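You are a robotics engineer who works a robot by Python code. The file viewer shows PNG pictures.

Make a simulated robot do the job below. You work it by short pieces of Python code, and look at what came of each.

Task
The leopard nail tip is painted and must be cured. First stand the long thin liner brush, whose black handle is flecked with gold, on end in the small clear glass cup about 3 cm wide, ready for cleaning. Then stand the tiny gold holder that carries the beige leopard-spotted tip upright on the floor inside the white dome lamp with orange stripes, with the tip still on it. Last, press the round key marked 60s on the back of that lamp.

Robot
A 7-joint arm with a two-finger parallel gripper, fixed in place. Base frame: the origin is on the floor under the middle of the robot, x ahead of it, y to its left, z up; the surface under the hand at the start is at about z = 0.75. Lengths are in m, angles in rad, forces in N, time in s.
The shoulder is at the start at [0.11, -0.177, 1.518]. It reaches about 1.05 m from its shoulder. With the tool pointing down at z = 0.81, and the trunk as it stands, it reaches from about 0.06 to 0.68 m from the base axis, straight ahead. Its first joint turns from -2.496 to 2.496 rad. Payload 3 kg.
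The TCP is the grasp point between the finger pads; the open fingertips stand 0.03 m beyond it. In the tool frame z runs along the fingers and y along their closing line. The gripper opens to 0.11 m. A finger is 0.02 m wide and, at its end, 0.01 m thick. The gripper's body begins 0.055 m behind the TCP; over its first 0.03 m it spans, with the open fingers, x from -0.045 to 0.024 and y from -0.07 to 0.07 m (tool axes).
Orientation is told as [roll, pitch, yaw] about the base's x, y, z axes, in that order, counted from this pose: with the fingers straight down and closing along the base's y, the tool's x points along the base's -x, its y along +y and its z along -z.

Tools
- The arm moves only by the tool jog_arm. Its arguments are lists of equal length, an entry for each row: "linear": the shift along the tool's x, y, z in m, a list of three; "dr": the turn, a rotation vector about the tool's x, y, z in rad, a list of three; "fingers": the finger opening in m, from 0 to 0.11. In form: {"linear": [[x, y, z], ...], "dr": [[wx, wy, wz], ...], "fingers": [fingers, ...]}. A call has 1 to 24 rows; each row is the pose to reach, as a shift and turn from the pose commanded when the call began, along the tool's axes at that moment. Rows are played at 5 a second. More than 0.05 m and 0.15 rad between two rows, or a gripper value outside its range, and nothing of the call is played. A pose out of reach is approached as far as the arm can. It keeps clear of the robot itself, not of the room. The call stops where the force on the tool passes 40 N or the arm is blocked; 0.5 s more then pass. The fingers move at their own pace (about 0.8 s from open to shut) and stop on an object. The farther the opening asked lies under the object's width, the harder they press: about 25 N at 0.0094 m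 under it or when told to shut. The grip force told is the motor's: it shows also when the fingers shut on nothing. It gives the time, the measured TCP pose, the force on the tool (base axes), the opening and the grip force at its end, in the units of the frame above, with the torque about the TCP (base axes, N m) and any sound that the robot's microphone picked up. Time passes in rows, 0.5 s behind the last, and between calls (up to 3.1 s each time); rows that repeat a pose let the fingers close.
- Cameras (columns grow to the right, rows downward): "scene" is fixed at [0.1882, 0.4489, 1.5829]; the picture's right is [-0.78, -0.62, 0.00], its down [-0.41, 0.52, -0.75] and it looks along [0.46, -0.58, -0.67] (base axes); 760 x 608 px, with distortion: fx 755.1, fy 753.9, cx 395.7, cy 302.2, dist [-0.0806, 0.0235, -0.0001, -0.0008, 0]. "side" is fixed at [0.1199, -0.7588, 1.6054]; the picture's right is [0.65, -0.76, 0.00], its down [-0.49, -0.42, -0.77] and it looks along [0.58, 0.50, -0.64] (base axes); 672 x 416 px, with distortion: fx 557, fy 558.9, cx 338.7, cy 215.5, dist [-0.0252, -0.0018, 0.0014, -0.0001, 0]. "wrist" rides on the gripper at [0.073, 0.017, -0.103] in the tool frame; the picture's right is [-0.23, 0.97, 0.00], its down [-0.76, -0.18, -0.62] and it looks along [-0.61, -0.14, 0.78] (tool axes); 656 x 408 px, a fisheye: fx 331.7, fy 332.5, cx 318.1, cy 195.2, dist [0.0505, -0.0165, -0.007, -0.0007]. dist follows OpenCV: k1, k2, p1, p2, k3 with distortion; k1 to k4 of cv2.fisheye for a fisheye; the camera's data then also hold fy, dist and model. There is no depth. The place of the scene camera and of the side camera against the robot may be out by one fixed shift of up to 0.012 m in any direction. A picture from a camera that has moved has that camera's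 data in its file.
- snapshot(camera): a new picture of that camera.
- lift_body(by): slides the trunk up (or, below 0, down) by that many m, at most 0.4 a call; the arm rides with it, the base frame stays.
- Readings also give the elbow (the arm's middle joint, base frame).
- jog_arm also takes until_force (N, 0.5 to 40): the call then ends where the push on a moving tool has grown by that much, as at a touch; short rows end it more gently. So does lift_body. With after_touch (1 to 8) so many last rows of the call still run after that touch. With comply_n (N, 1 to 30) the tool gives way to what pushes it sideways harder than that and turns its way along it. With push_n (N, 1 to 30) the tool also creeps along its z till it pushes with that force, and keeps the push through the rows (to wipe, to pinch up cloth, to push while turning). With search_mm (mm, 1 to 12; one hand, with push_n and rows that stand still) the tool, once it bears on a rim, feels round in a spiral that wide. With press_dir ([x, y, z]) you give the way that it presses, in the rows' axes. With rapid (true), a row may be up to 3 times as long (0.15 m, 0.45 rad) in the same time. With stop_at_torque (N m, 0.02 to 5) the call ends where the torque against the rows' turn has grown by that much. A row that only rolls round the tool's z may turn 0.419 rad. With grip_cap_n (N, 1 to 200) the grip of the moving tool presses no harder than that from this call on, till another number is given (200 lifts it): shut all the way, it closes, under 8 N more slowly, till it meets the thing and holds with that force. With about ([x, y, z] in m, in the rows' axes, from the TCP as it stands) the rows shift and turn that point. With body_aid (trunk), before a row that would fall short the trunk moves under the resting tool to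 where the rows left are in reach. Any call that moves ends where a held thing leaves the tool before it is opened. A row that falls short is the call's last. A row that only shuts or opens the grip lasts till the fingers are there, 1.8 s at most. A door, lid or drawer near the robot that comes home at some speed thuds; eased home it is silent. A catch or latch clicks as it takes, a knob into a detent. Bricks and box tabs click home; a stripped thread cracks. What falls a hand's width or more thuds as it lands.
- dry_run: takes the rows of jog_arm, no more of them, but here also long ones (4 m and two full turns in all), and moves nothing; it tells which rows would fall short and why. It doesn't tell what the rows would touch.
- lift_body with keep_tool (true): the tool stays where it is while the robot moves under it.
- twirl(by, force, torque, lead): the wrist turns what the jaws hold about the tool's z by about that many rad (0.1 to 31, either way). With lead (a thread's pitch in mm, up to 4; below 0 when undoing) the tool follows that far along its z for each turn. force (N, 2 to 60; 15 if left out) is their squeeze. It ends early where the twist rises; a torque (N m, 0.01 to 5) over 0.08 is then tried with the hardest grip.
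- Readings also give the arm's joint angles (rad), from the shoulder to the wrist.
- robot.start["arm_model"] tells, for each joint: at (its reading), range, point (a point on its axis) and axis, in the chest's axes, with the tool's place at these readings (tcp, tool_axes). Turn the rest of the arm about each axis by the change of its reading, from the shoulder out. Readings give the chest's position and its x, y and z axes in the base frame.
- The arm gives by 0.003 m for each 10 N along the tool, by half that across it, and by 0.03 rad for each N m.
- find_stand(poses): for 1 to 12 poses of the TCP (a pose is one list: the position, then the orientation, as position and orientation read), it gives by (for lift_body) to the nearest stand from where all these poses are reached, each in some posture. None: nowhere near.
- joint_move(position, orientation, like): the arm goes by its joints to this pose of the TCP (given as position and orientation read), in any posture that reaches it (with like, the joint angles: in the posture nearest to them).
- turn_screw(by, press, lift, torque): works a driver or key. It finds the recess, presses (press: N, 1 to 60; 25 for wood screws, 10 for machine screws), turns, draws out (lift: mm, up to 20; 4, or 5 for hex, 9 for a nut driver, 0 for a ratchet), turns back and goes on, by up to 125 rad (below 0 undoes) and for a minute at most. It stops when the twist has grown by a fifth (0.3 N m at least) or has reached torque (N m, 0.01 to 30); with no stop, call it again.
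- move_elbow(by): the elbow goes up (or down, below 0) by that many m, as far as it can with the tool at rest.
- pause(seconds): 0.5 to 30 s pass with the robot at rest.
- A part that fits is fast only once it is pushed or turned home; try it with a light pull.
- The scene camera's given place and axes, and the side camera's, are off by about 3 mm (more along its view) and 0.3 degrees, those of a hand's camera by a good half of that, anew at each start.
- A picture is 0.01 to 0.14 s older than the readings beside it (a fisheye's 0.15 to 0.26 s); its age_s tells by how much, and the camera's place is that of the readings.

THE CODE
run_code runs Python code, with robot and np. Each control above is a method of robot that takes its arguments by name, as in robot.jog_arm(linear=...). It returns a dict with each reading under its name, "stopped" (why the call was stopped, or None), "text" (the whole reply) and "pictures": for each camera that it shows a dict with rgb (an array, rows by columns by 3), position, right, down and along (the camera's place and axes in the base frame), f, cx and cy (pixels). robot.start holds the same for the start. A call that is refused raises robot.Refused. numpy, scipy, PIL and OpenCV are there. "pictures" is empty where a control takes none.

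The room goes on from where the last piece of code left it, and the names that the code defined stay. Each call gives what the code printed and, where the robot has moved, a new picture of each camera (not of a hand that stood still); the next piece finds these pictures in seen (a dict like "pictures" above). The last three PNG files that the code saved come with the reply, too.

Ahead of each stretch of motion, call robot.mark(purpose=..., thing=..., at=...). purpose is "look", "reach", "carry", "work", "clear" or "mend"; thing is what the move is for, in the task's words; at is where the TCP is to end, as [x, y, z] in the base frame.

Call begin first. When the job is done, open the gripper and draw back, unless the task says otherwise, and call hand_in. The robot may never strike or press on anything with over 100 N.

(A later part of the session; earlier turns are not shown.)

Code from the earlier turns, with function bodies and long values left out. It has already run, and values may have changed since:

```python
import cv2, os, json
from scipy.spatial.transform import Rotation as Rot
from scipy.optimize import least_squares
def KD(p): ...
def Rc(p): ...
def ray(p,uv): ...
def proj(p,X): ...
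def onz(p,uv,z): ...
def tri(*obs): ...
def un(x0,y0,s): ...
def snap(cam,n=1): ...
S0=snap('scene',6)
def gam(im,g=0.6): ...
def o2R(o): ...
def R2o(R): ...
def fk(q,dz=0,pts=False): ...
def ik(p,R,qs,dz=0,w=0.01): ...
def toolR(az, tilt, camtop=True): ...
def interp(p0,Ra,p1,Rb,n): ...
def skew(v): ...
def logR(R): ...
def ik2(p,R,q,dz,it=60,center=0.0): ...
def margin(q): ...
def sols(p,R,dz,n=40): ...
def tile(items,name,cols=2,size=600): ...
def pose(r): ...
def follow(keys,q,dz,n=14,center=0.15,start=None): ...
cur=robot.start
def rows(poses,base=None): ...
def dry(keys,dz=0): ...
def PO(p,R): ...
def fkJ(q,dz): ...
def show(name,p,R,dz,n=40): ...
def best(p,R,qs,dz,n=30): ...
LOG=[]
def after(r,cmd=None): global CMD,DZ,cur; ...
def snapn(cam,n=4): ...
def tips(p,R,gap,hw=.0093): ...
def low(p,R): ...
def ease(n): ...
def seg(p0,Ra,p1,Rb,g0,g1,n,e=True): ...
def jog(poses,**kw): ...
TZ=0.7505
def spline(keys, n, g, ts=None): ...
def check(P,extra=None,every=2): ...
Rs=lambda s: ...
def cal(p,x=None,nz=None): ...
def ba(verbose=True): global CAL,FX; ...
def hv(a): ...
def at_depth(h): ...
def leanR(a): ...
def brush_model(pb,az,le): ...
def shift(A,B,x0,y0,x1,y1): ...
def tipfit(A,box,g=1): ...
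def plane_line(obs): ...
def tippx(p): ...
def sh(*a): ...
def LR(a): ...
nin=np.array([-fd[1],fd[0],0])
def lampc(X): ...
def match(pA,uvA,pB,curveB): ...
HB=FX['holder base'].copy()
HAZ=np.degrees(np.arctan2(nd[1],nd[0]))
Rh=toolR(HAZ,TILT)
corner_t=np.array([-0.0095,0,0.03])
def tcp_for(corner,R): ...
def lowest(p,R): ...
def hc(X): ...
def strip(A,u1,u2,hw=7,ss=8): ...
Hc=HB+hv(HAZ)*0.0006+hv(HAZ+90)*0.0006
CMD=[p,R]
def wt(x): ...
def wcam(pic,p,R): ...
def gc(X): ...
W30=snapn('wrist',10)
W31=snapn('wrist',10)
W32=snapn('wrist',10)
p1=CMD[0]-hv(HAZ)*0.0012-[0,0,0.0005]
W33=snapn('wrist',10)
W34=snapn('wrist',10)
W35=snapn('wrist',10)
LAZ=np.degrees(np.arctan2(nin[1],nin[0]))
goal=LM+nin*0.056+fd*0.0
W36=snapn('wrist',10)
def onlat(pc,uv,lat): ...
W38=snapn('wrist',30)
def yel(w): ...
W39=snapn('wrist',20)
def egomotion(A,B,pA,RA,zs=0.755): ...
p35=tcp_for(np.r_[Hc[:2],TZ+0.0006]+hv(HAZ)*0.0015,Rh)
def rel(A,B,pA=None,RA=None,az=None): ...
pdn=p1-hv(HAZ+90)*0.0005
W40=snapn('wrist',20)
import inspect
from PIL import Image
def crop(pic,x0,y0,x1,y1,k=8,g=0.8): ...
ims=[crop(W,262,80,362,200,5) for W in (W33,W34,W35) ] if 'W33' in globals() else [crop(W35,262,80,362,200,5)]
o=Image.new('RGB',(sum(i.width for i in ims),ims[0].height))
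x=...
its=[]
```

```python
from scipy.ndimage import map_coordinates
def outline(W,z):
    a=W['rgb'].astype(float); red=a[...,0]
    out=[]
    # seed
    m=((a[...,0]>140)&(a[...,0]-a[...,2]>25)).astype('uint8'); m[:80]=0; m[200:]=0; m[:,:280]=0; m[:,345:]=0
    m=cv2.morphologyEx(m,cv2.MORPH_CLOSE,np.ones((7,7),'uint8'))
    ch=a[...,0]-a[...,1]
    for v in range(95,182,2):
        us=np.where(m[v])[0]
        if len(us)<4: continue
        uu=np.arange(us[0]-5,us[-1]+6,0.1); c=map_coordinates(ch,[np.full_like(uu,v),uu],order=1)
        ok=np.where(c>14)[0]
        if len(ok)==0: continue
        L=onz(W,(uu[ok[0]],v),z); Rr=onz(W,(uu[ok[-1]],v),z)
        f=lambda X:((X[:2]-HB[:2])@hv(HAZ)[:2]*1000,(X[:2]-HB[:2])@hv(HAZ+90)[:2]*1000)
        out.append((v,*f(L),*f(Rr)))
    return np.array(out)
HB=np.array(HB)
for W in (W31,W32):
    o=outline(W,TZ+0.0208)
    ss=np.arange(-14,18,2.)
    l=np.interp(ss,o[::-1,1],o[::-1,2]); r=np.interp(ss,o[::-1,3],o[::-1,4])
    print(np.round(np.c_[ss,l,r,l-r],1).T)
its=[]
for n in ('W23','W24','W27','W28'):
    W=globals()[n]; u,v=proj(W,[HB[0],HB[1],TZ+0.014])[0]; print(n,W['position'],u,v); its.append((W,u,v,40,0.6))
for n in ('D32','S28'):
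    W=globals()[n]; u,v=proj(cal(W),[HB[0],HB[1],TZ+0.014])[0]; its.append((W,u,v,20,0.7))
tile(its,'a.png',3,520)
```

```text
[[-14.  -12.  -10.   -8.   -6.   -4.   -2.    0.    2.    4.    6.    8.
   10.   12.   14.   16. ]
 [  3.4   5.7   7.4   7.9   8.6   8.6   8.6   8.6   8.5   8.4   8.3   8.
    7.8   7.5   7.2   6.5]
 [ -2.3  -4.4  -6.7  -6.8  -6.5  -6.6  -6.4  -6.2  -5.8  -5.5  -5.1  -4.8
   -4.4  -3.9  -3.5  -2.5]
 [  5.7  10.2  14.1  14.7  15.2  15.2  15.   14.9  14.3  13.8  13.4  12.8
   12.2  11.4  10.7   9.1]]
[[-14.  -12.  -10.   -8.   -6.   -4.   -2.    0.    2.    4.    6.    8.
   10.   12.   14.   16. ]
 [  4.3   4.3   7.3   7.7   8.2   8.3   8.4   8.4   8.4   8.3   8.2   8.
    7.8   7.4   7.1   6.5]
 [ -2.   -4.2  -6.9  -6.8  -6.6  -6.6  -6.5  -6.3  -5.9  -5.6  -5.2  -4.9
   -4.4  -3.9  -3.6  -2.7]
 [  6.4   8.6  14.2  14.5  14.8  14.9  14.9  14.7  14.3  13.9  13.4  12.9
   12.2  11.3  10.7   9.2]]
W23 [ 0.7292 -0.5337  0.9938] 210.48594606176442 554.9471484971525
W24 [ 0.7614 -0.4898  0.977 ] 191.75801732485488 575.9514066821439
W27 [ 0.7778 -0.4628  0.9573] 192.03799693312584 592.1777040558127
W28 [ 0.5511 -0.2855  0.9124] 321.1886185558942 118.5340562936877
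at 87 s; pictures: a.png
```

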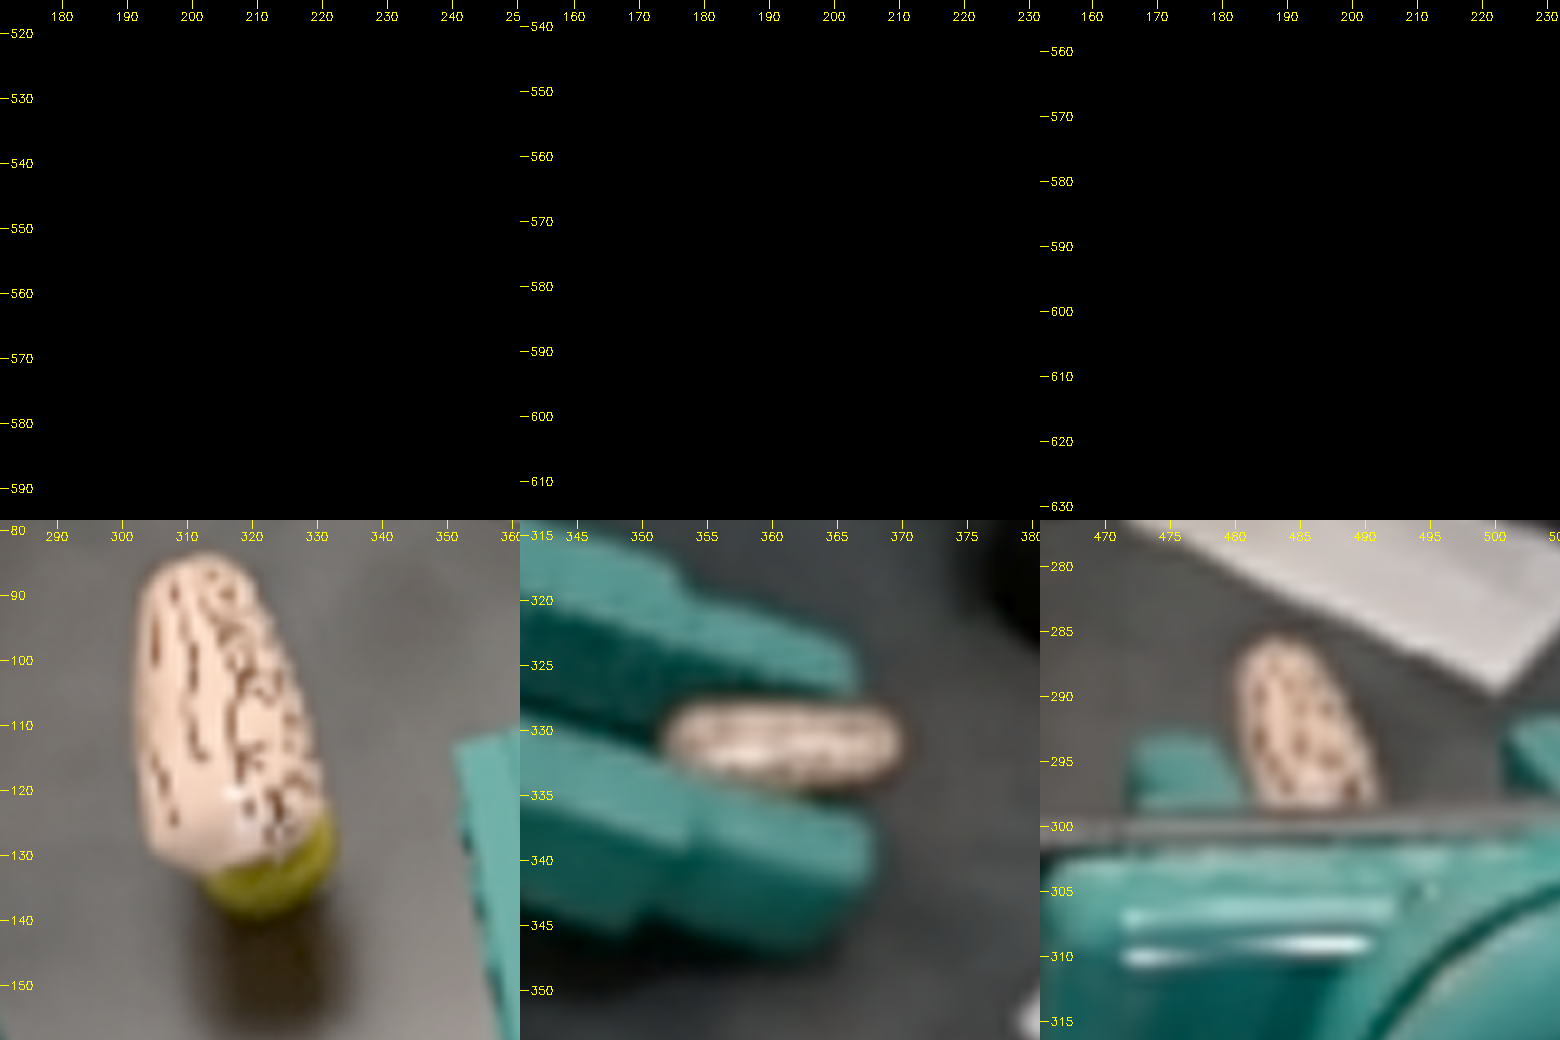

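```python
S41=snapn('scene',4); D41=snapn('side',4)
Image.fromarray(gam(S0['rgb'],0.75)).resize((1520,1216),Image.BICUBIC).save('a.png')
Image.fromarray(gam(D41['rgb'],0.75)).resize((1680,1040),Image.BICUBIC).save('b.png')
```

```text
at 87 s; pictures: a.png, b.png
```

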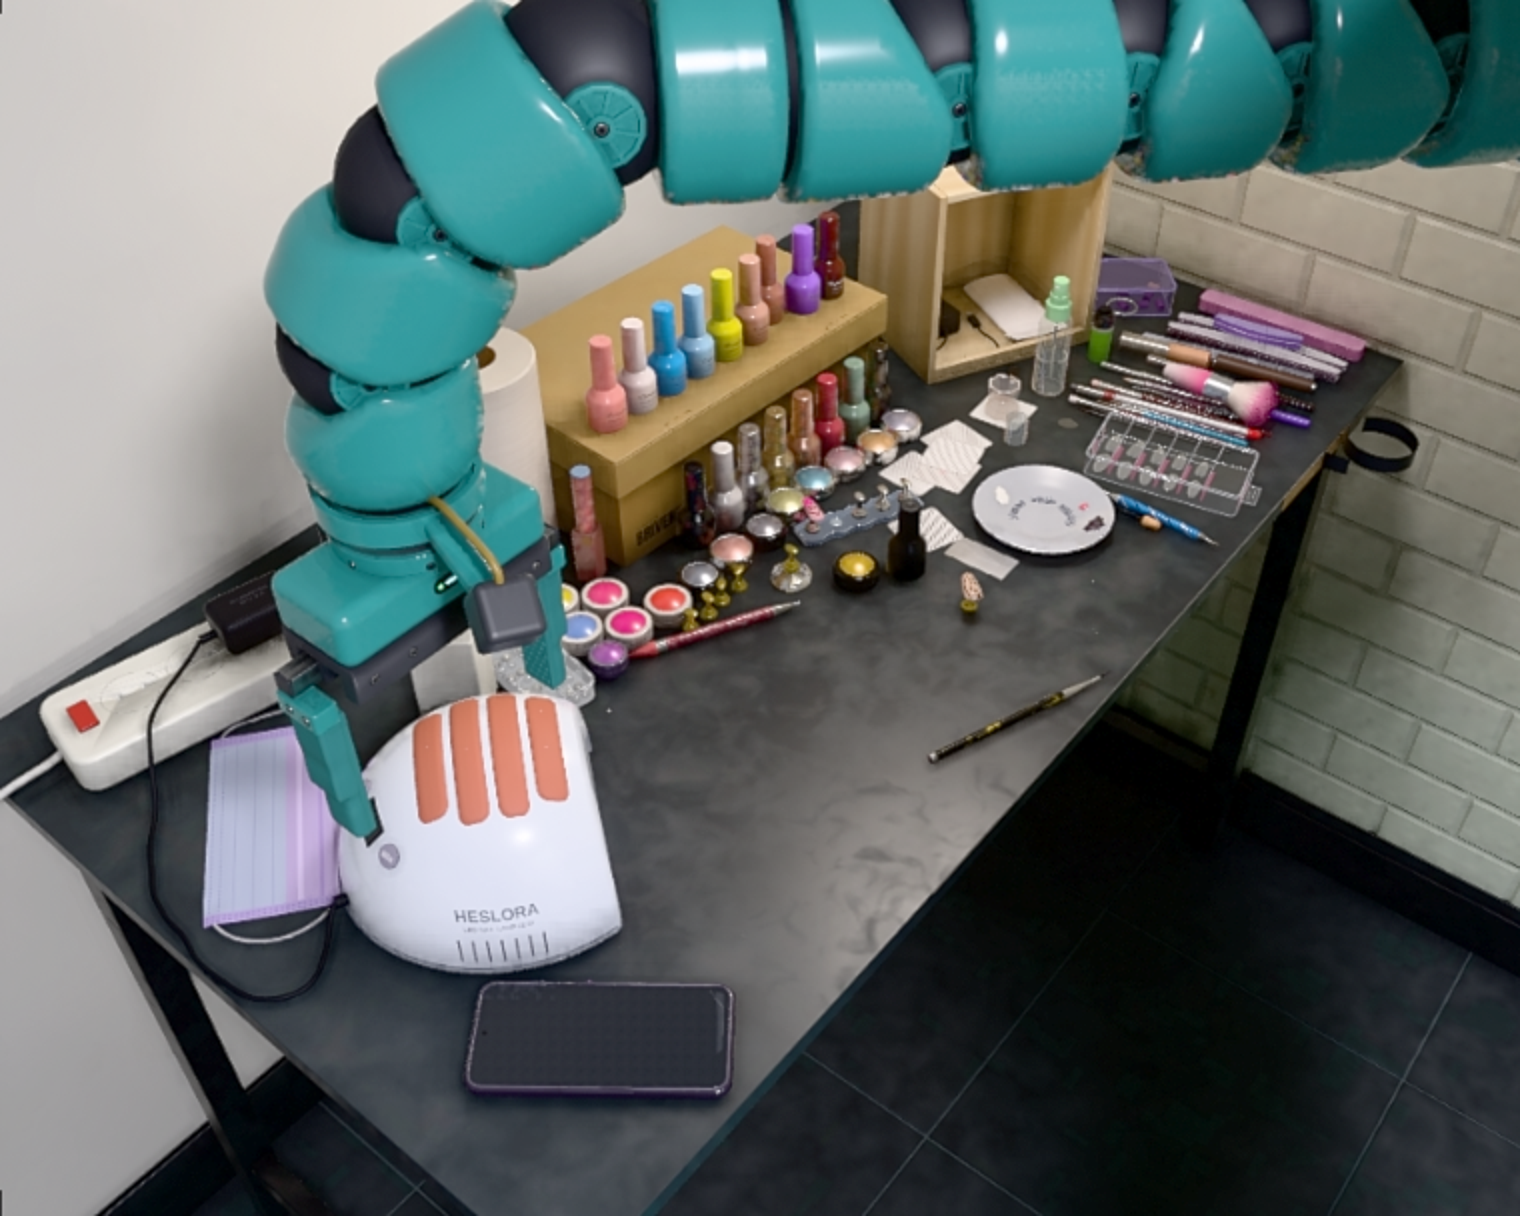

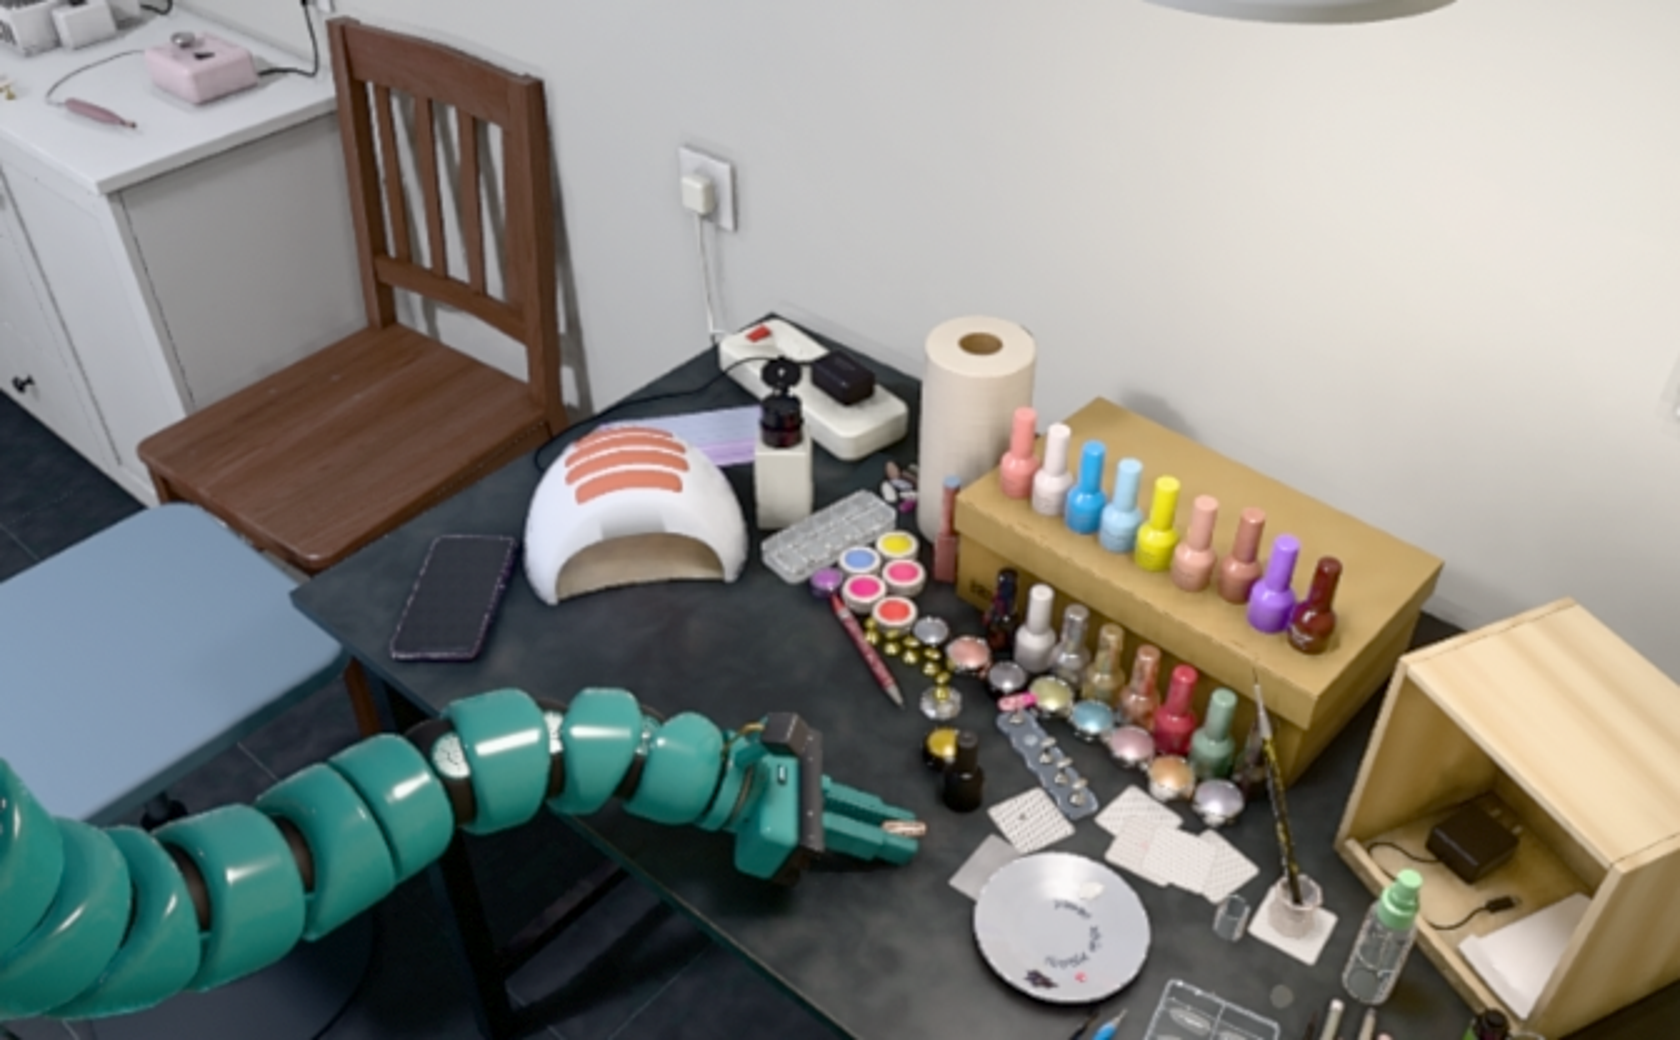

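```python
W41=snapn('wrist',6)
CR=np.array([0.757,-0.283,TZ+0.015])
its=[]
for n in ('W0','W1','W2','W3','W4','W5','W6','W28','W29','W41'):
    W=globals()[n]; u,v=proj(W,CR)[0]; print(n,np.round(W['position'],3),round(u),round(v),np.linalg.norm(W['position']-CR))
for n in ('W28','W41','W4'):
    W=globals()[n]; u,v=proj(W,CR)[0]; its.append((W,u,v,45,0.6))
for n in ('S0','D41','S41'):
    W=cal(globals()[n]); u,v=proj(W,CR)[0]; its.append((W,u,v,22,0.7))
tile(its,'a.png',3,520)
Image.fromarray(gam(W41['rgb'],0.7)).resize((1640,1020),Image.BICUBIC).save('b.png')
```

```text
W0 [0.54  0.186 1.182] 95 190 0.6644536251688299
W1 [ 0.472 -0.419  0.951] 134 152 0.3668240177523822
W2 [ 0.473 -0.42   0.892] 127 205 0.33994428955345024
W3 [ 0.474 -0.406  0.838] 108 259 0.31676851169268705
W4 [ 0.474 -0.406  0.84 ] 109 256 0.31697099236365467
W5 [ 0.639 -0.479  1.057] 159 360 0.37055064431194823
W6 [ 0.754 -0.489  1.011] 43 474 0.3207024321703845
W28 [ 0.551 -0.286  0.912] 131 139 0.25294400566133207
W29 [ 0.577 -0.311  0.889] 98 167 0.2201748850346016
W41 [ 0.577 -0.311  0.886] 93 165 0.2184310875310563
at 87 s; pictures: a.png, b.png
```

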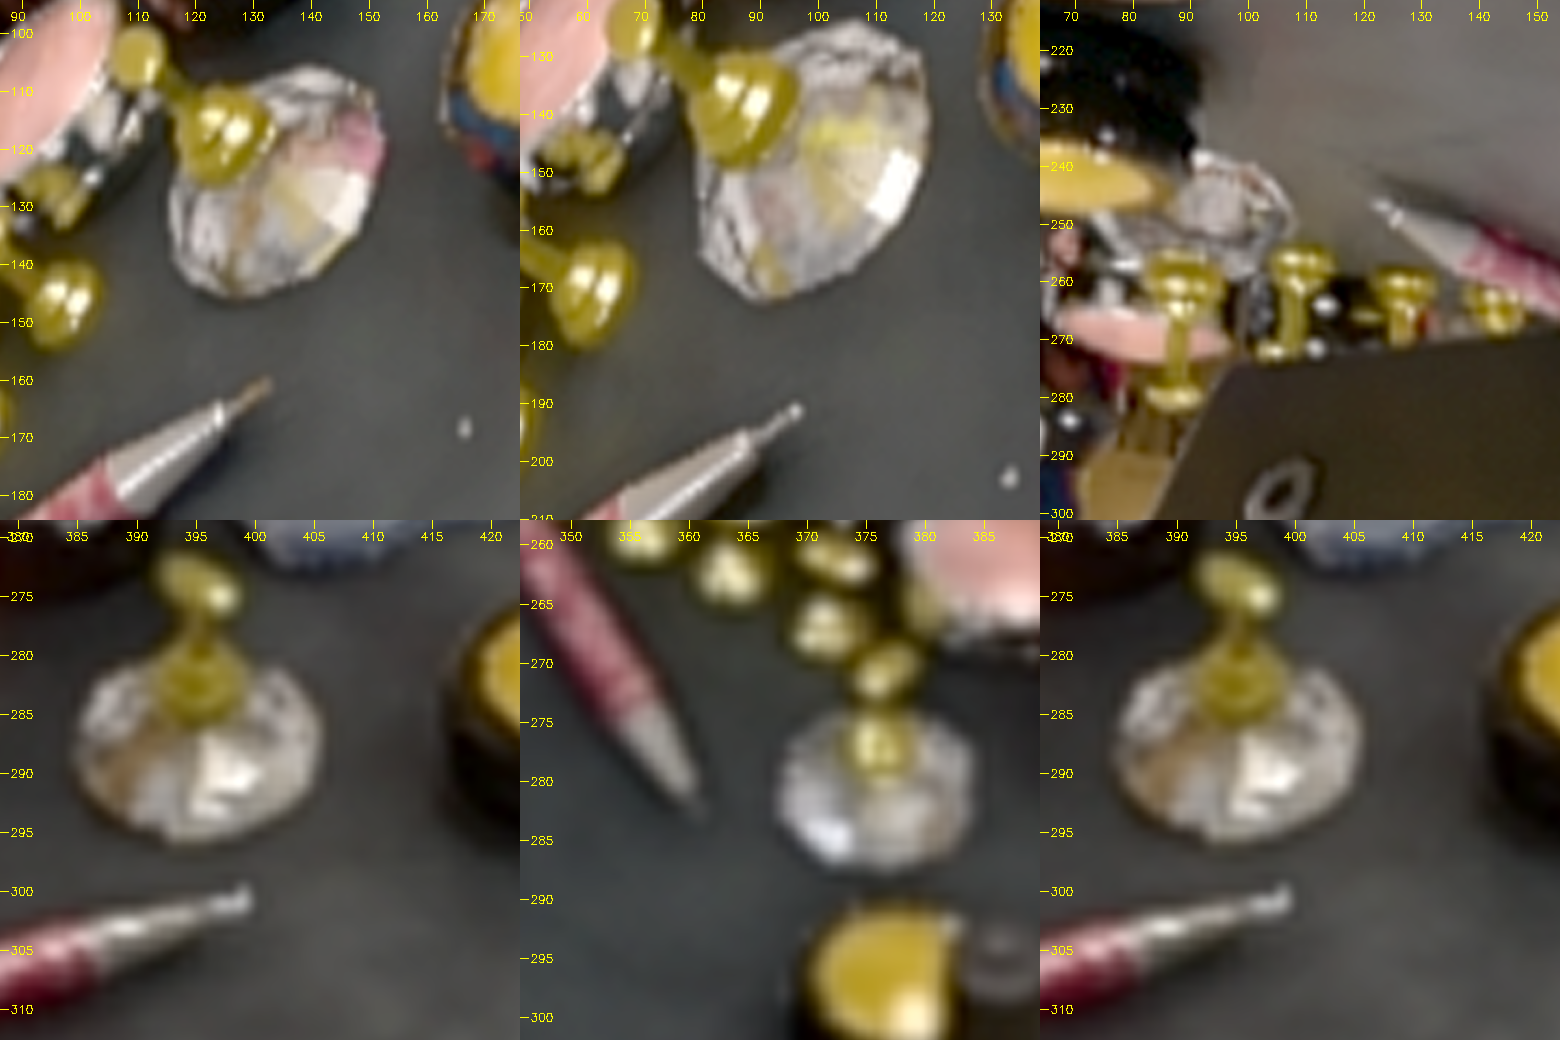

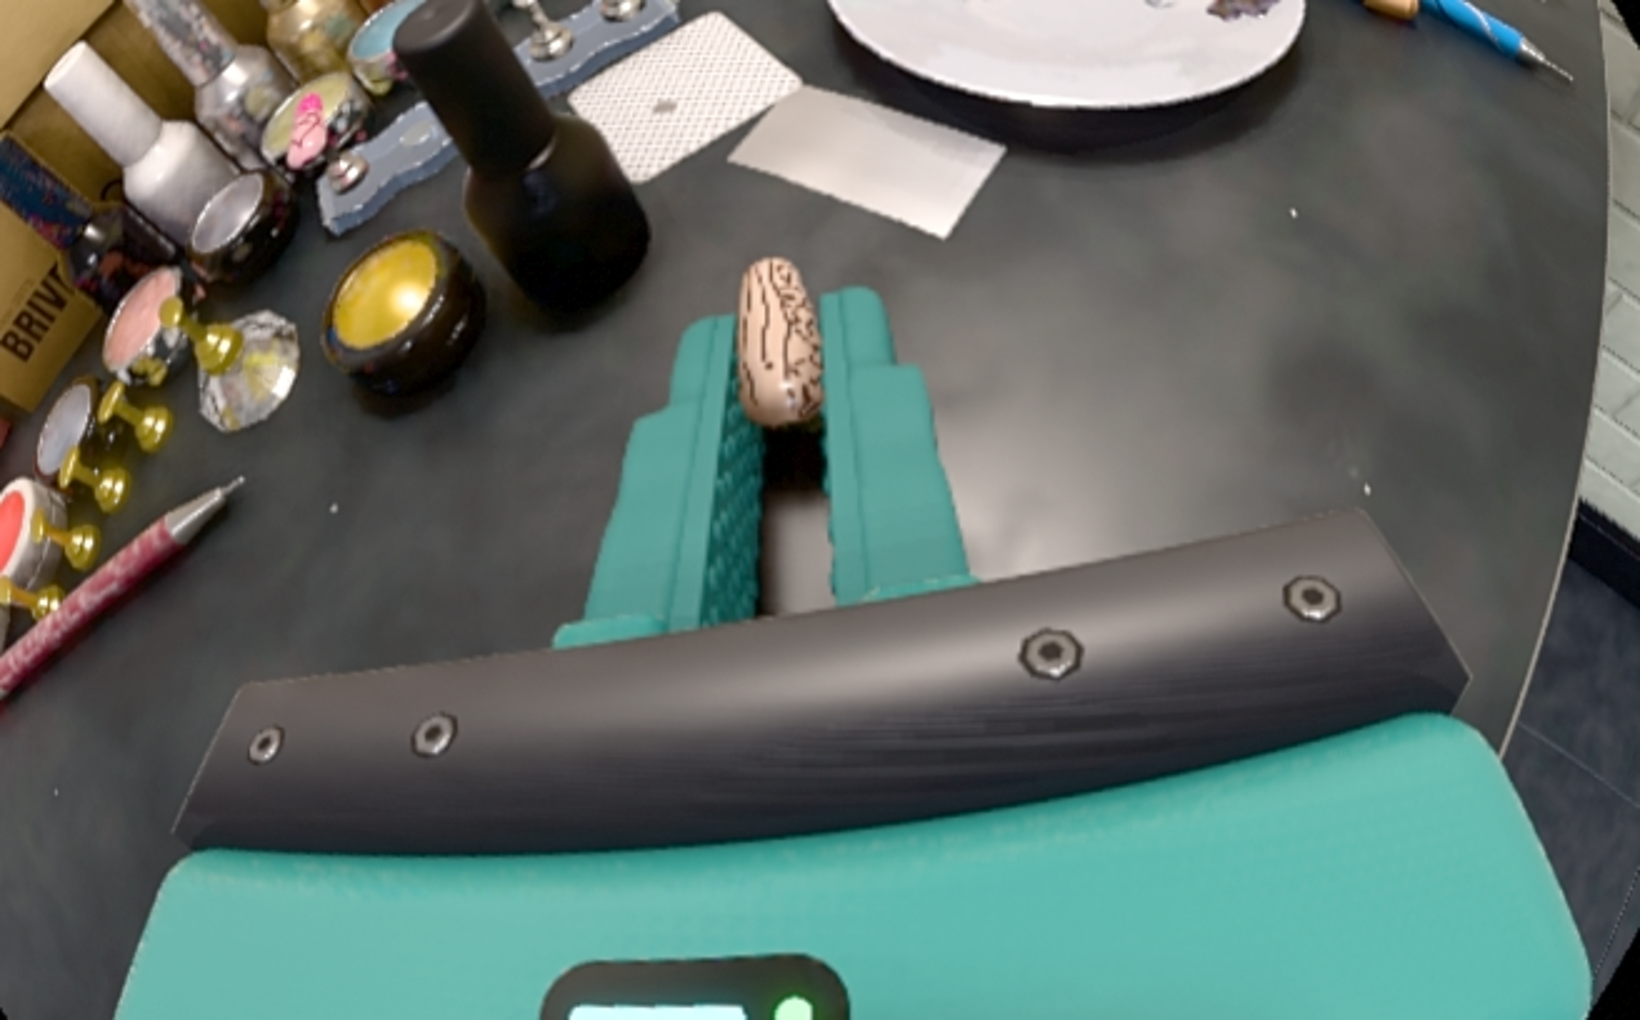

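```python
qn=np.array(cur['joint angles'])
def at_corner(c,az,beta): R=toolR(az,90-beta); return tcp_for(np.array(c,float),R),R
tests=[('holder b14',[HB[0],HB[1],TZ+.0195],HAZ,14),('holder b18',[HB[0],HB[1],TZ+.0195],HAZ,18)]
for y in (-0.36,-0.28,-0.18,-0.08):
    for az in (-15,0,15): tests.append(('edge y%.2f az%d'%(y,az),[0.56,y,TZ+.0005],az,14))
tests+= [('lamp b14',[goal[0],goal[1],TZ+.023],LAZ,14),('lamp b18',[goal[0],goal[1],TZ+.023],LAZ,18),('lamp b27',[goal[0],goal[1],TZ+.003],LAZ,27.5),('pre lamp b14',list(goal-0.09*nin)[:2]+[TZ+.027],LAZ,14)]
for name,c,az,b in tests:
    p,R=at_corner(c,az,b); s=name
    for dz in (DZ,DZ-0.08,DZ+0.06):
        q,e=best(p,R,qn,dz,12); s+=' | %s e%.3f m%.2f'%(np.round(q,2).tolist(),e,margin(q))
    print(s)
```

```text
holder b14 | [-0.17, 0.03, 0.04, 0.31, -1.36, -0.31, -1.44] e0.000 m1.10 | [-0.06, 0.01, -0.03, 0.4, -1.26, -0.31, -1.85] e0.000 m0.97 | [-0.36, 0.07, 0.11, 0.2, -1.4, -0.32, -1.07] e0.000 m1.04
holder b18 | [-0.1, 0.03, 0.01, 0.33, -1.28, -0.3, -1.6] e0.000 m1.14 | [-0.04, 0.01, -0.04, 0.42, -1.15, -0.32, -1.99] e0.000 m0.90 | [-0.25, 0.06, 0.08, 0.23, -1.34, -0.3, -1.24] e0.000 m1.10
edge y-0.36 az-15 | [0.47, -0.08, 0.03, 0.38, -1.29, 0.07, -1.85] e0.000 m1.02 | [0.1, -0.13, 0.33, 0.47, -0.68, -0.12, -1.78] e0.000 m0.60 | [-0.55, -0.11, 0.28, 0.27, -1.6, -0.21, -0.58] e0.000 m0.71
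edge y-0.36 az0 | [0.4, -0.06, 0.19, 0.35, -1.01, 0.15, -1.87] e0.000 m0.88 | [0.21, -0.12, 0.41, 0.43, -0.77, 0.03, -1.6] e0.000 m0.43 | [0.61, -0.01, 0.07, 0.26, -1.1, 0.24, -2.16] e0.000 m0.85
edge y-0.36 az15 | [0.35, -0.02, 0.28, 0.28, -0.9, 0.27, -1.93] e0.000 m0.70 | [0.44, -0.05, 0.35, 0.38, -1.04, 0.24, -1.55] e0.000 m0.55 | [0.41, 0.04, 0.2, 0.19, -0.94, 0.33, -2.19] e0.000 m0.81
edge y-0.28 az-15 | [-0.15, -0.12, 0.12, 0.39, -1.49, -0.14, -1.28] e0.000 m0.91 | [-0.14, -0.15, 0.23, 0.5, -0.84, -0.2, -1.78] e0.000 m0.60 | [-0.55, -0.1, 0.19, 0.3, -1.55, -0.23, -0.85] e0.000 m0.88
edge y-0.28 az0 | [0.3, -0.1, 0.1, 0.39, -1.17, 0.1, -1.86] e0.000 m0.97 | [0.03, -0.15, 0.37, 0.47, -0.68, -0.06, -1.76] e0.000 m0.52 | [0.6, -0.06, -0.02, 0.3, -1.23, 0.21, -2.19] e0.000 m0.81
edge y-0.28 az15 | [0.25, -0.07, 0.23, 0.34, -0.96, 0.2, -1.89] e0.000 m0.80 | [0.22, -0.11, 0.39, 0.43, -0.96, 0.12, -1.52] e0.000 m0.48 | [0.39, -0.02, 0.13, 0.26, -1.03, 0.27, -2.15] e0.000 m0.86
edge y-0.18 az-15 | [-0.46, -0.1, 0.03, 0.4, -1.48, -0.23, -1.39] e0.000 m0.95 | [-0.41, -0.13, 0.02, 0.49, -1.15, -0.24, -1.86] e0.000 m0.60 | [-0.67, -0.07, 0.08, 0.31, -1.55, -0.28, -1.04] e0.000 m1.04
edge y-0.18 az0 | [0.21, -0.12, -0.08, 0.4, -1.39, 0.08, -1.97] e0.000 m0.90 | [-0.32, -0.16, 0.25, 0.5, -0.83, -0.18, -1.78] e0.000 m0.58 | [-0.77, -0.11, 0.19, 0.31, -1.6, -0.23, -0.81] e0.000 m0.88
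edge y-0.18 az15 | [0.08, -0.1, 0.13, 0.39, -1.11, 0.12, -1.87] e0.000 m0.95 | [-0.15, -0.16, 0.38, 0.47, -0.7, -0.04, -1.73] e0.000 m0.49 | [0.36, -0.06, 0.01, 0.3, -1.2, 0.22, -2.16] e0.000 m0.84
edge y-0.08 az-15 | [-0.67, -0.06, -0.05, 0.36, -1.58, -0.3, -1.4] e0.000 m1.09 | [-0.61, -0.08, -0.13, 0.46, -1.48, -0.28, -1.8] e0.000 m0.75 | [-0.8, -0.02, 0.01, 0.27, -1.6, -0.34, -1.09] e0.000 m1.04
edge y-0.08 az0 | [-0.61, -0.1, 0.04, 0.39, -1.5, -0.2, -1.39] e0.000 m0.96 | [-0.61, -0.13, 0.07, 0.49, -1.06, -0.24, -1.87] e0.000 m0.61 | [-0.86, -0.07, 0.1, 0.3, -1.59, -0.26, -1.01] e0.000 m1.05
edge y-0.08 az15 | [-0.06, -0.11, -0.03, 0.4, -1.34, 0.07, -1.92] e0.000 m0.93 | [-0.51, -0.16, 0.28, 0.49, -0.77, -0.16, -1.79] e0.000 m0.61 | [-0.99, -0.11, 0.21, 0.3, -1.64, -0.21, -0.73] e0.000 m0.83
lamp b14 | [-0.38, 0.19, 0.18, 0.1, -1.09, 0.29, -2.07] e0.000 m0.89 | [-1.81, -0.08, 0.56, -0.01, 0.35, 0.26, -1.92] e0.000 m0.13 | [-0.02, 0.29, 0.01, -0.07, -1.12, 0.33, -2.61] e0.024 m0.40
lamp b18 | [-0.47, 0.18, 0.23, 0.12, -1.15, 0.27, -1.9] e0.000 m0.80 | [-1.69, -0.05, 0.6, 0.01, 0.1, 0.25, -1.79] e0.000 m0.06 | [-0.01, 0.3, -0.0, -0.07, -1.18, 0.31, -2.57] e0.014 m0.44
lamp b27 | [-2.45, -0.22, 0.36, -0.03, 0.82, 0.21, -1.84] e0.000 m0.01 | [-1.87, -0.13, 0.61, 0.01, 0.05, 0.21, -1.52] e0.000 m0.05 | [-0.05, 0.3, -0.0, -0.04, -1.36, 0.25, -2.35] e0.006 m0.66
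pre lamp b14 | [-0.46, 0.08, 0.3, 0.19, -0.89, 0.29, -1.92] e0.000 m0.65 | [-0.4, 0.05, 0.36, 0.3, -1.06, 0.24, -1.5] e0.000 m0.53 | [-0.19, 0.16, 0.16, 0.09, -1.09, 0.35, -2.23] e0.000 m0.77
at 87 s; pictures: none, as the robot has not moved
```

```python
c0=CMD[0]+CMD[1]@corner_t; print('corner now',c0, (c0-np.r_[HB[:2],TZ])@hv(HAZ),(c0-np.r_[HB[:2],TZ])@hv(HAZ+90))
R14=toolR(HAZ,76)
c1=c0-0.0005*hv(HAZ)+np.array([0,0,0.0186])
def cseg(ca,Ra,cb,Rb,g0,g1,n,e=True):
    return [(tcp_for(c,R),R,g) for c,R,g in seg(ca,Ra,cb,Rb,g0,g1,n,e)]
P=[(CMD[0],CMD[1],0.019),(CMD[0],CMD[1],0.025),(CMD[0],CMD[1],0.025)]+cseg(c0,CMD[1],c1,R14,0.025,0.025,8)
P+=[P[-1]]
body=lambda p,R:'body %.1f'%(((p+R@np.array([-.045,0,-.055]))[2]-TZ)*1000)
check(P,body)
robot.mark(purpose='reach',thing='leopard nail tip',at=P[-1][0].tolist())
r=jog(P,until_force=5)
W42=snapn('wrist',4); D42=snapn('side',4)
u,v=proj(cal(D42),[HB[0],HB[1],TZ+.015])[0]
tile([(W42,318,145,60,0.7),(D42,u,v,30,0.7)],'a.png',2,750)
```

```text
corner now [ 0.6413 -0.3589  0.7505] 0.0013158600467293013 -0.0009989819199145206
1 [ 0.6263 -0.3425  0.7728] [ 0.06  0.04 -0.05  0.34 -1.1  -0.28 -1.9 ] e0.000 m1.10 body 7.8
3 [ 0.6261 -0.3423  0.7734] [ 0.05  0.04 -0.05  0.34 -1.12 -0.28 -1.88] e0.000 m1.12 body 7.7
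5 [ 0.6251 -0.3412  0.777 ] [ 0.01  0.03 -0.03  0.33 -1.21 -0.28 -1.76] e0.000 m1.19 body 6.8
7 [ 0.6238 -0.3398  0.7817] [-0.05  0.03 -0.01  0.32 -1.34 -0.29 -1.59] e0.000 m1.18 body 5.7
9 [ 0.623  -0.3388  0.7851] [-0.1   0.03  0.    0.31 -1.43 -0.3  -1.46] e0.000 m1.15 body 4.9
11 [ 0.6229 -0.3387  0.7856] [-0.11  0.03  0.01  0.3  -1.44 -0.3  -1.44] e0.000 m1.14 body 4.7
max step 0.003 0.043
every row is in reach
time_s: 89.9
position: [0.6227, -0.3396, 0.7866]
orientation: [0.009, 1.322, 2.32]
contact_force: [1.2, 0.8, 0.6]
moment: [0.0, -0.04, 0.0]
finger_gap: 0.0254
gripper_force: 0.0
joint angles: [-0.134, 0.035, 0.024, 0.302, -1.407, -0.305, -1.433]
elbow: [0.2639, -0.168, 0.9035]
joints allow a turn about the tool's z of: [4.363, -1.571]
trunk travel left (down, up): [-0.764, 0.126]
chest position: [0.0018, -0.0018, 1.3703]
chest axes: [[1.0, 0.0, -0.0011], [0.0, 1.0, 0.0014], [0.0011, -0.0014, 1.0]]
err [-0.0002 -0.0009  0.001 ] [0.0018 0.0046 0.0006]
model err [ 0.0004  0.0008 -0.0023] DZ -0.0635
at 90 s; pictures: scene, wrist, side, a.png
```

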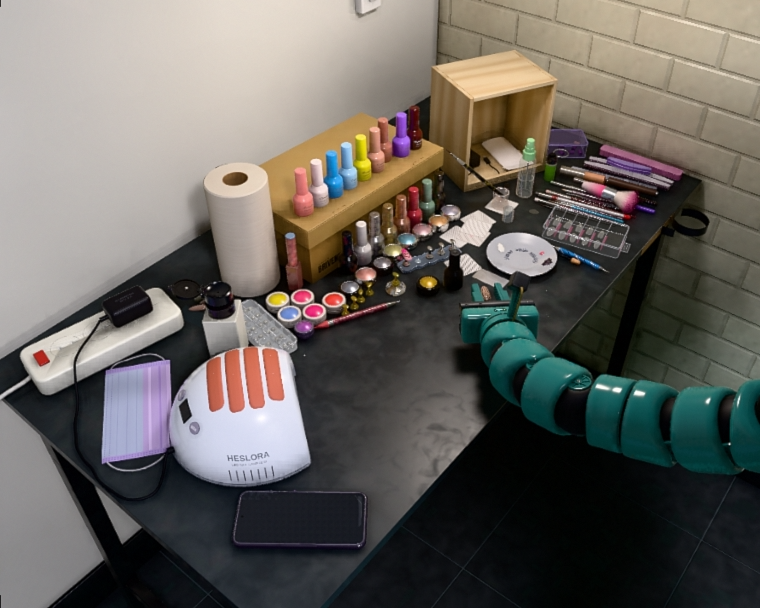

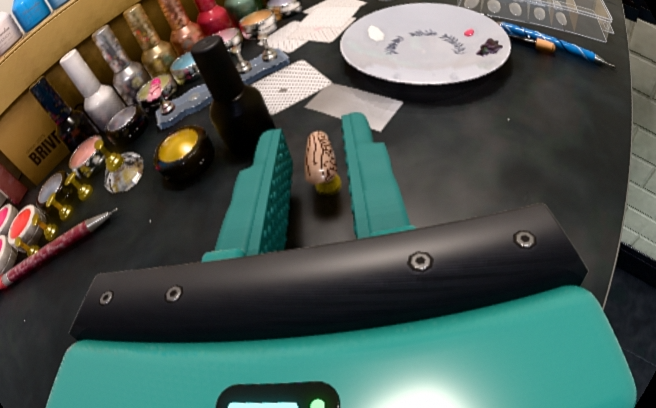

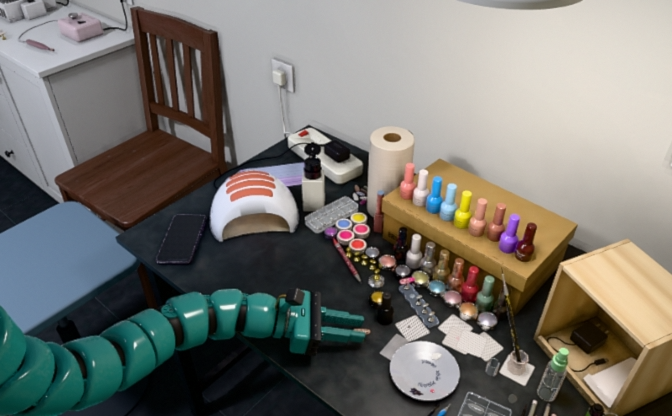

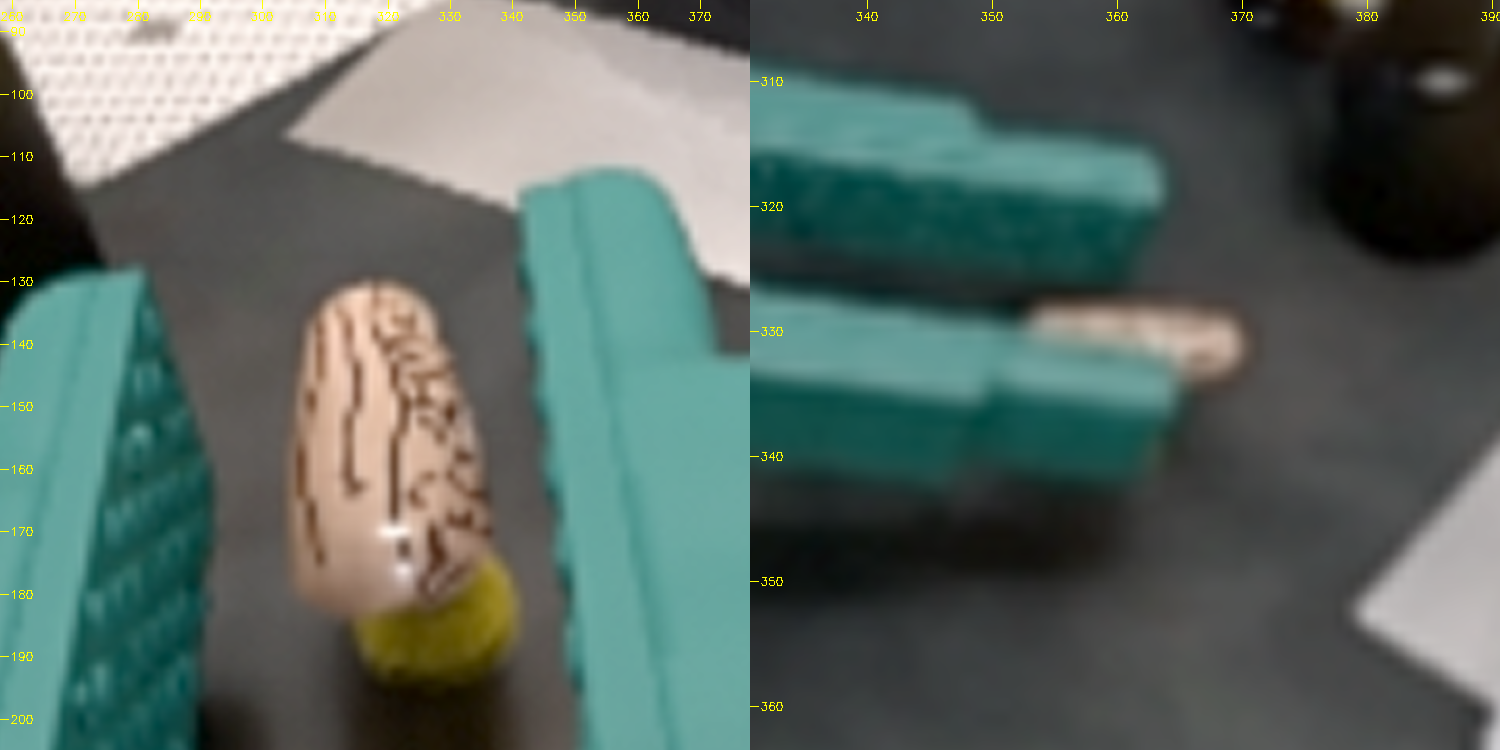

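```python
p42,R42=pose(cur)
# tip outline model in holder frame from W31/W32 (less the blur)
o=outline(W32,TZ+0.0208); ss=np.arange(-10,16.1,2.)
l=np.interp(ss,o[::-1,1],o[::-1,2])-.3; rr=np.interp(ss,o[::-1,3],o[::-1,4])+.3
H0=np.r_[HB[:2],TZ]
def tipmodel(H,az,z=0.0208): return np.array([H+hv(az)*s/1000+hv(az+90)*y/1000+[0,0,z] for s,a,b in zip(ss,l,rr) for y in (a,b)])
def circ(H,r,z,n=24): return np.array([H+[r*np.cos(a),r*np.sin(a),z] for a in np.linspace(0,2*np.pi,n,endpoint=False)])
def padpts(p,R,gap,hw=.0096): return np.array([p+R@np.array([x,s*gap/2,z]) for s in(-1,1) for x in(-hw,hw) for z in (.03,.025,.02,.015,.01)])
its=[]
for (p,R) in ((p42,R42),(CMD[0],CMD[1])):
    w=wcam(W42,p,R); its.append((w,318,155,50,0.7,[tipmodel(H0,HAZ),circ(H0,.006,.0),padpts(p,R,.0254),circ(H0,.006,.003)]))
w=wcam(W32,*pose([x for x in LOG if True][-1])) if False else W32
its.append((W32,318,145,50,0.7,[tipmodel(H0,HAZ),circ(H0,.006,.0),[H0],circ(H0,.006,.003)]))
tile(its,'a.png',3,560)
print(p42+R42@corner_t-H0, Hc if 'Hc' in globals() else None)
```

```text
[-0.0004 -0.0021  0.0195] [ 0.642  -0.3573  0.7505]
at 90 s; pictures: a.png
```

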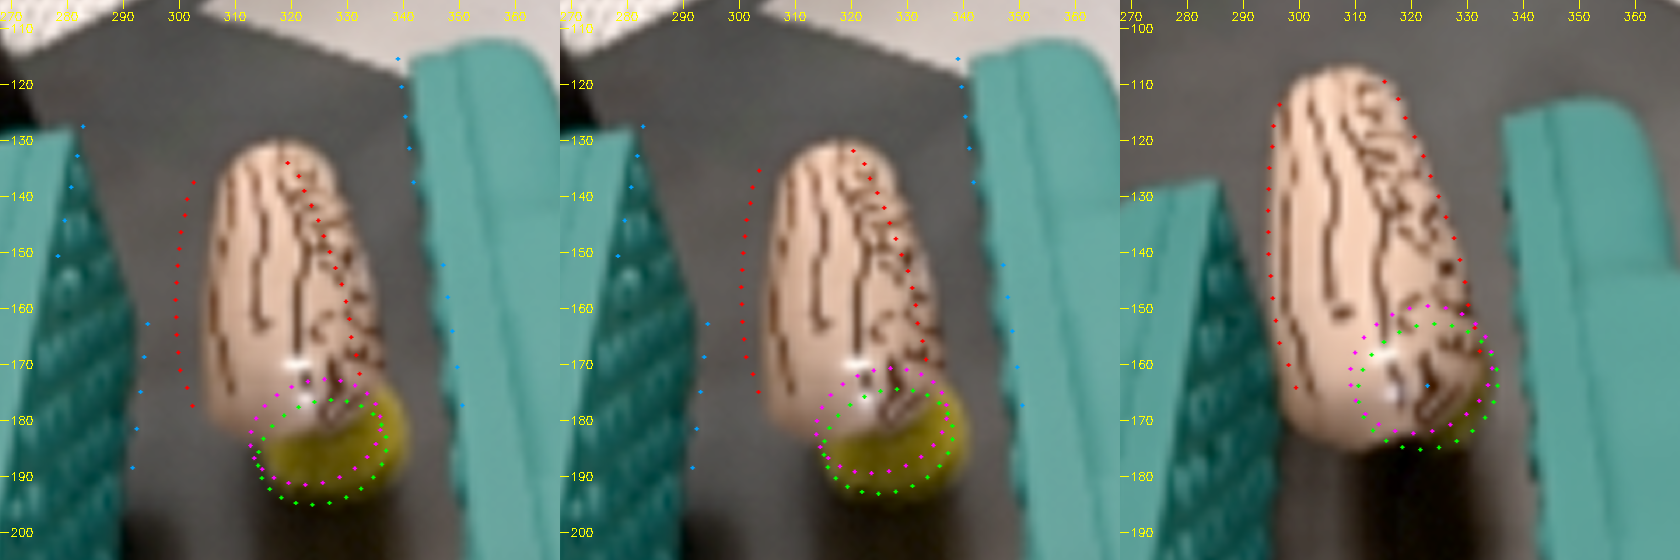

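```python
c1=CMD[0]+CMD[1]@corner_t
c2=c1+np.array([0,0,-0.0007])
robot.mark(purpose='reach',thing='leopard nail tip',at=tcp_for(c2,R14).tolist())
P=cseg(c1,R14,c2,R14,0.02,0.02,2)+[(tcp_for(c2,R14),R14,0.0)]*7
r=jog(P,grip_cap_n=4)
W43=snapn('wrist',4)
if 0.011<r['finger_gap']<0.016:
    c3=c2+np.array([0,0,0.012])
    robot.mark(purpose='carry',thing='leopard nail tip',at=tcp_for(c3,R14).tolist())
    P=cseg(c2,R14,c3,R14,0,0,4); P+=[P[-1]]
    r=jog(P)
    W44=snapn('wrist',4)
    tile([(W42,318,165,50,0.7),(W43,318,165,50,0.7),(W44,318,165,50,0.7)],'a.png',3,560)
```

```text
time_s: 92.9
position: [0.6235, -0.3388, 0.7852]
orientation: [0.015, 1.325, 2.328]
contact_force: [0.3, -0.4, 0.1]
mean force: [0.12, 0.01, 0.37]
moment: [0.03, 0.0, -0.02]
finger_gap: 0.0136
gripper_force: 6.1
joint angles: [-0.141, 0.035, 0.026, 0.298, -1.412, -0.307, -1.419]
elbow: [0.2612, -0.1701, 0.906]
joints allow a turn about the tool's z of: [4.363, -1.571]
trunk travel left (down, up): [-0.764, 0.126]
chest position: [0.0018, -0.0017, 1.3703]
chest axes: [[1.0, 0.0, -0.0011], [0.0, 1.0, 0.0014], [0.0011, -0.0014, 1.0]]
err [ 0.0006 -0.0001  0.0003] [-0.0014  0.0037  0.0028]
model err [-0.0028 -0.     -0.0053] DZ -0.0635
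time_s: 94.0
position: [0.6235, -0.3384, 0.7969]
orientation: [0.021, 1.324, 2.331]
contact_force: [0.0, 0.0, 0.3]
moment: [0.02, 0.05, -0.03]
finger_gap: 0.0136
gripper_force: 5.4
joint angles: [-0.126, 0.03, 0.019, 0.316, -1.388, -0.307, -1.487]
elbow: [0.2581, -0.1706, 0.9066]
joints allow a turn about the tool's z of: [4.363, -1.571]
trunk travel left (down, up): [-0.764, 0.126]
chest position: [0.0018, -0.0017, 1.3703]
chest axes: [[1.0, 0.0, -0.0011], [0.0, 1.0, 0.0014], [0.0011, -0.0014, 1.0]]
err [0.0006 0.0003 0.    ] [-0.0017  0.0054  0.    ]
model err [-0.0014 -0.0001 -0.003 ] DZ -0.0635
at 94 s; pictures: scene, wrist, side, a.png
```

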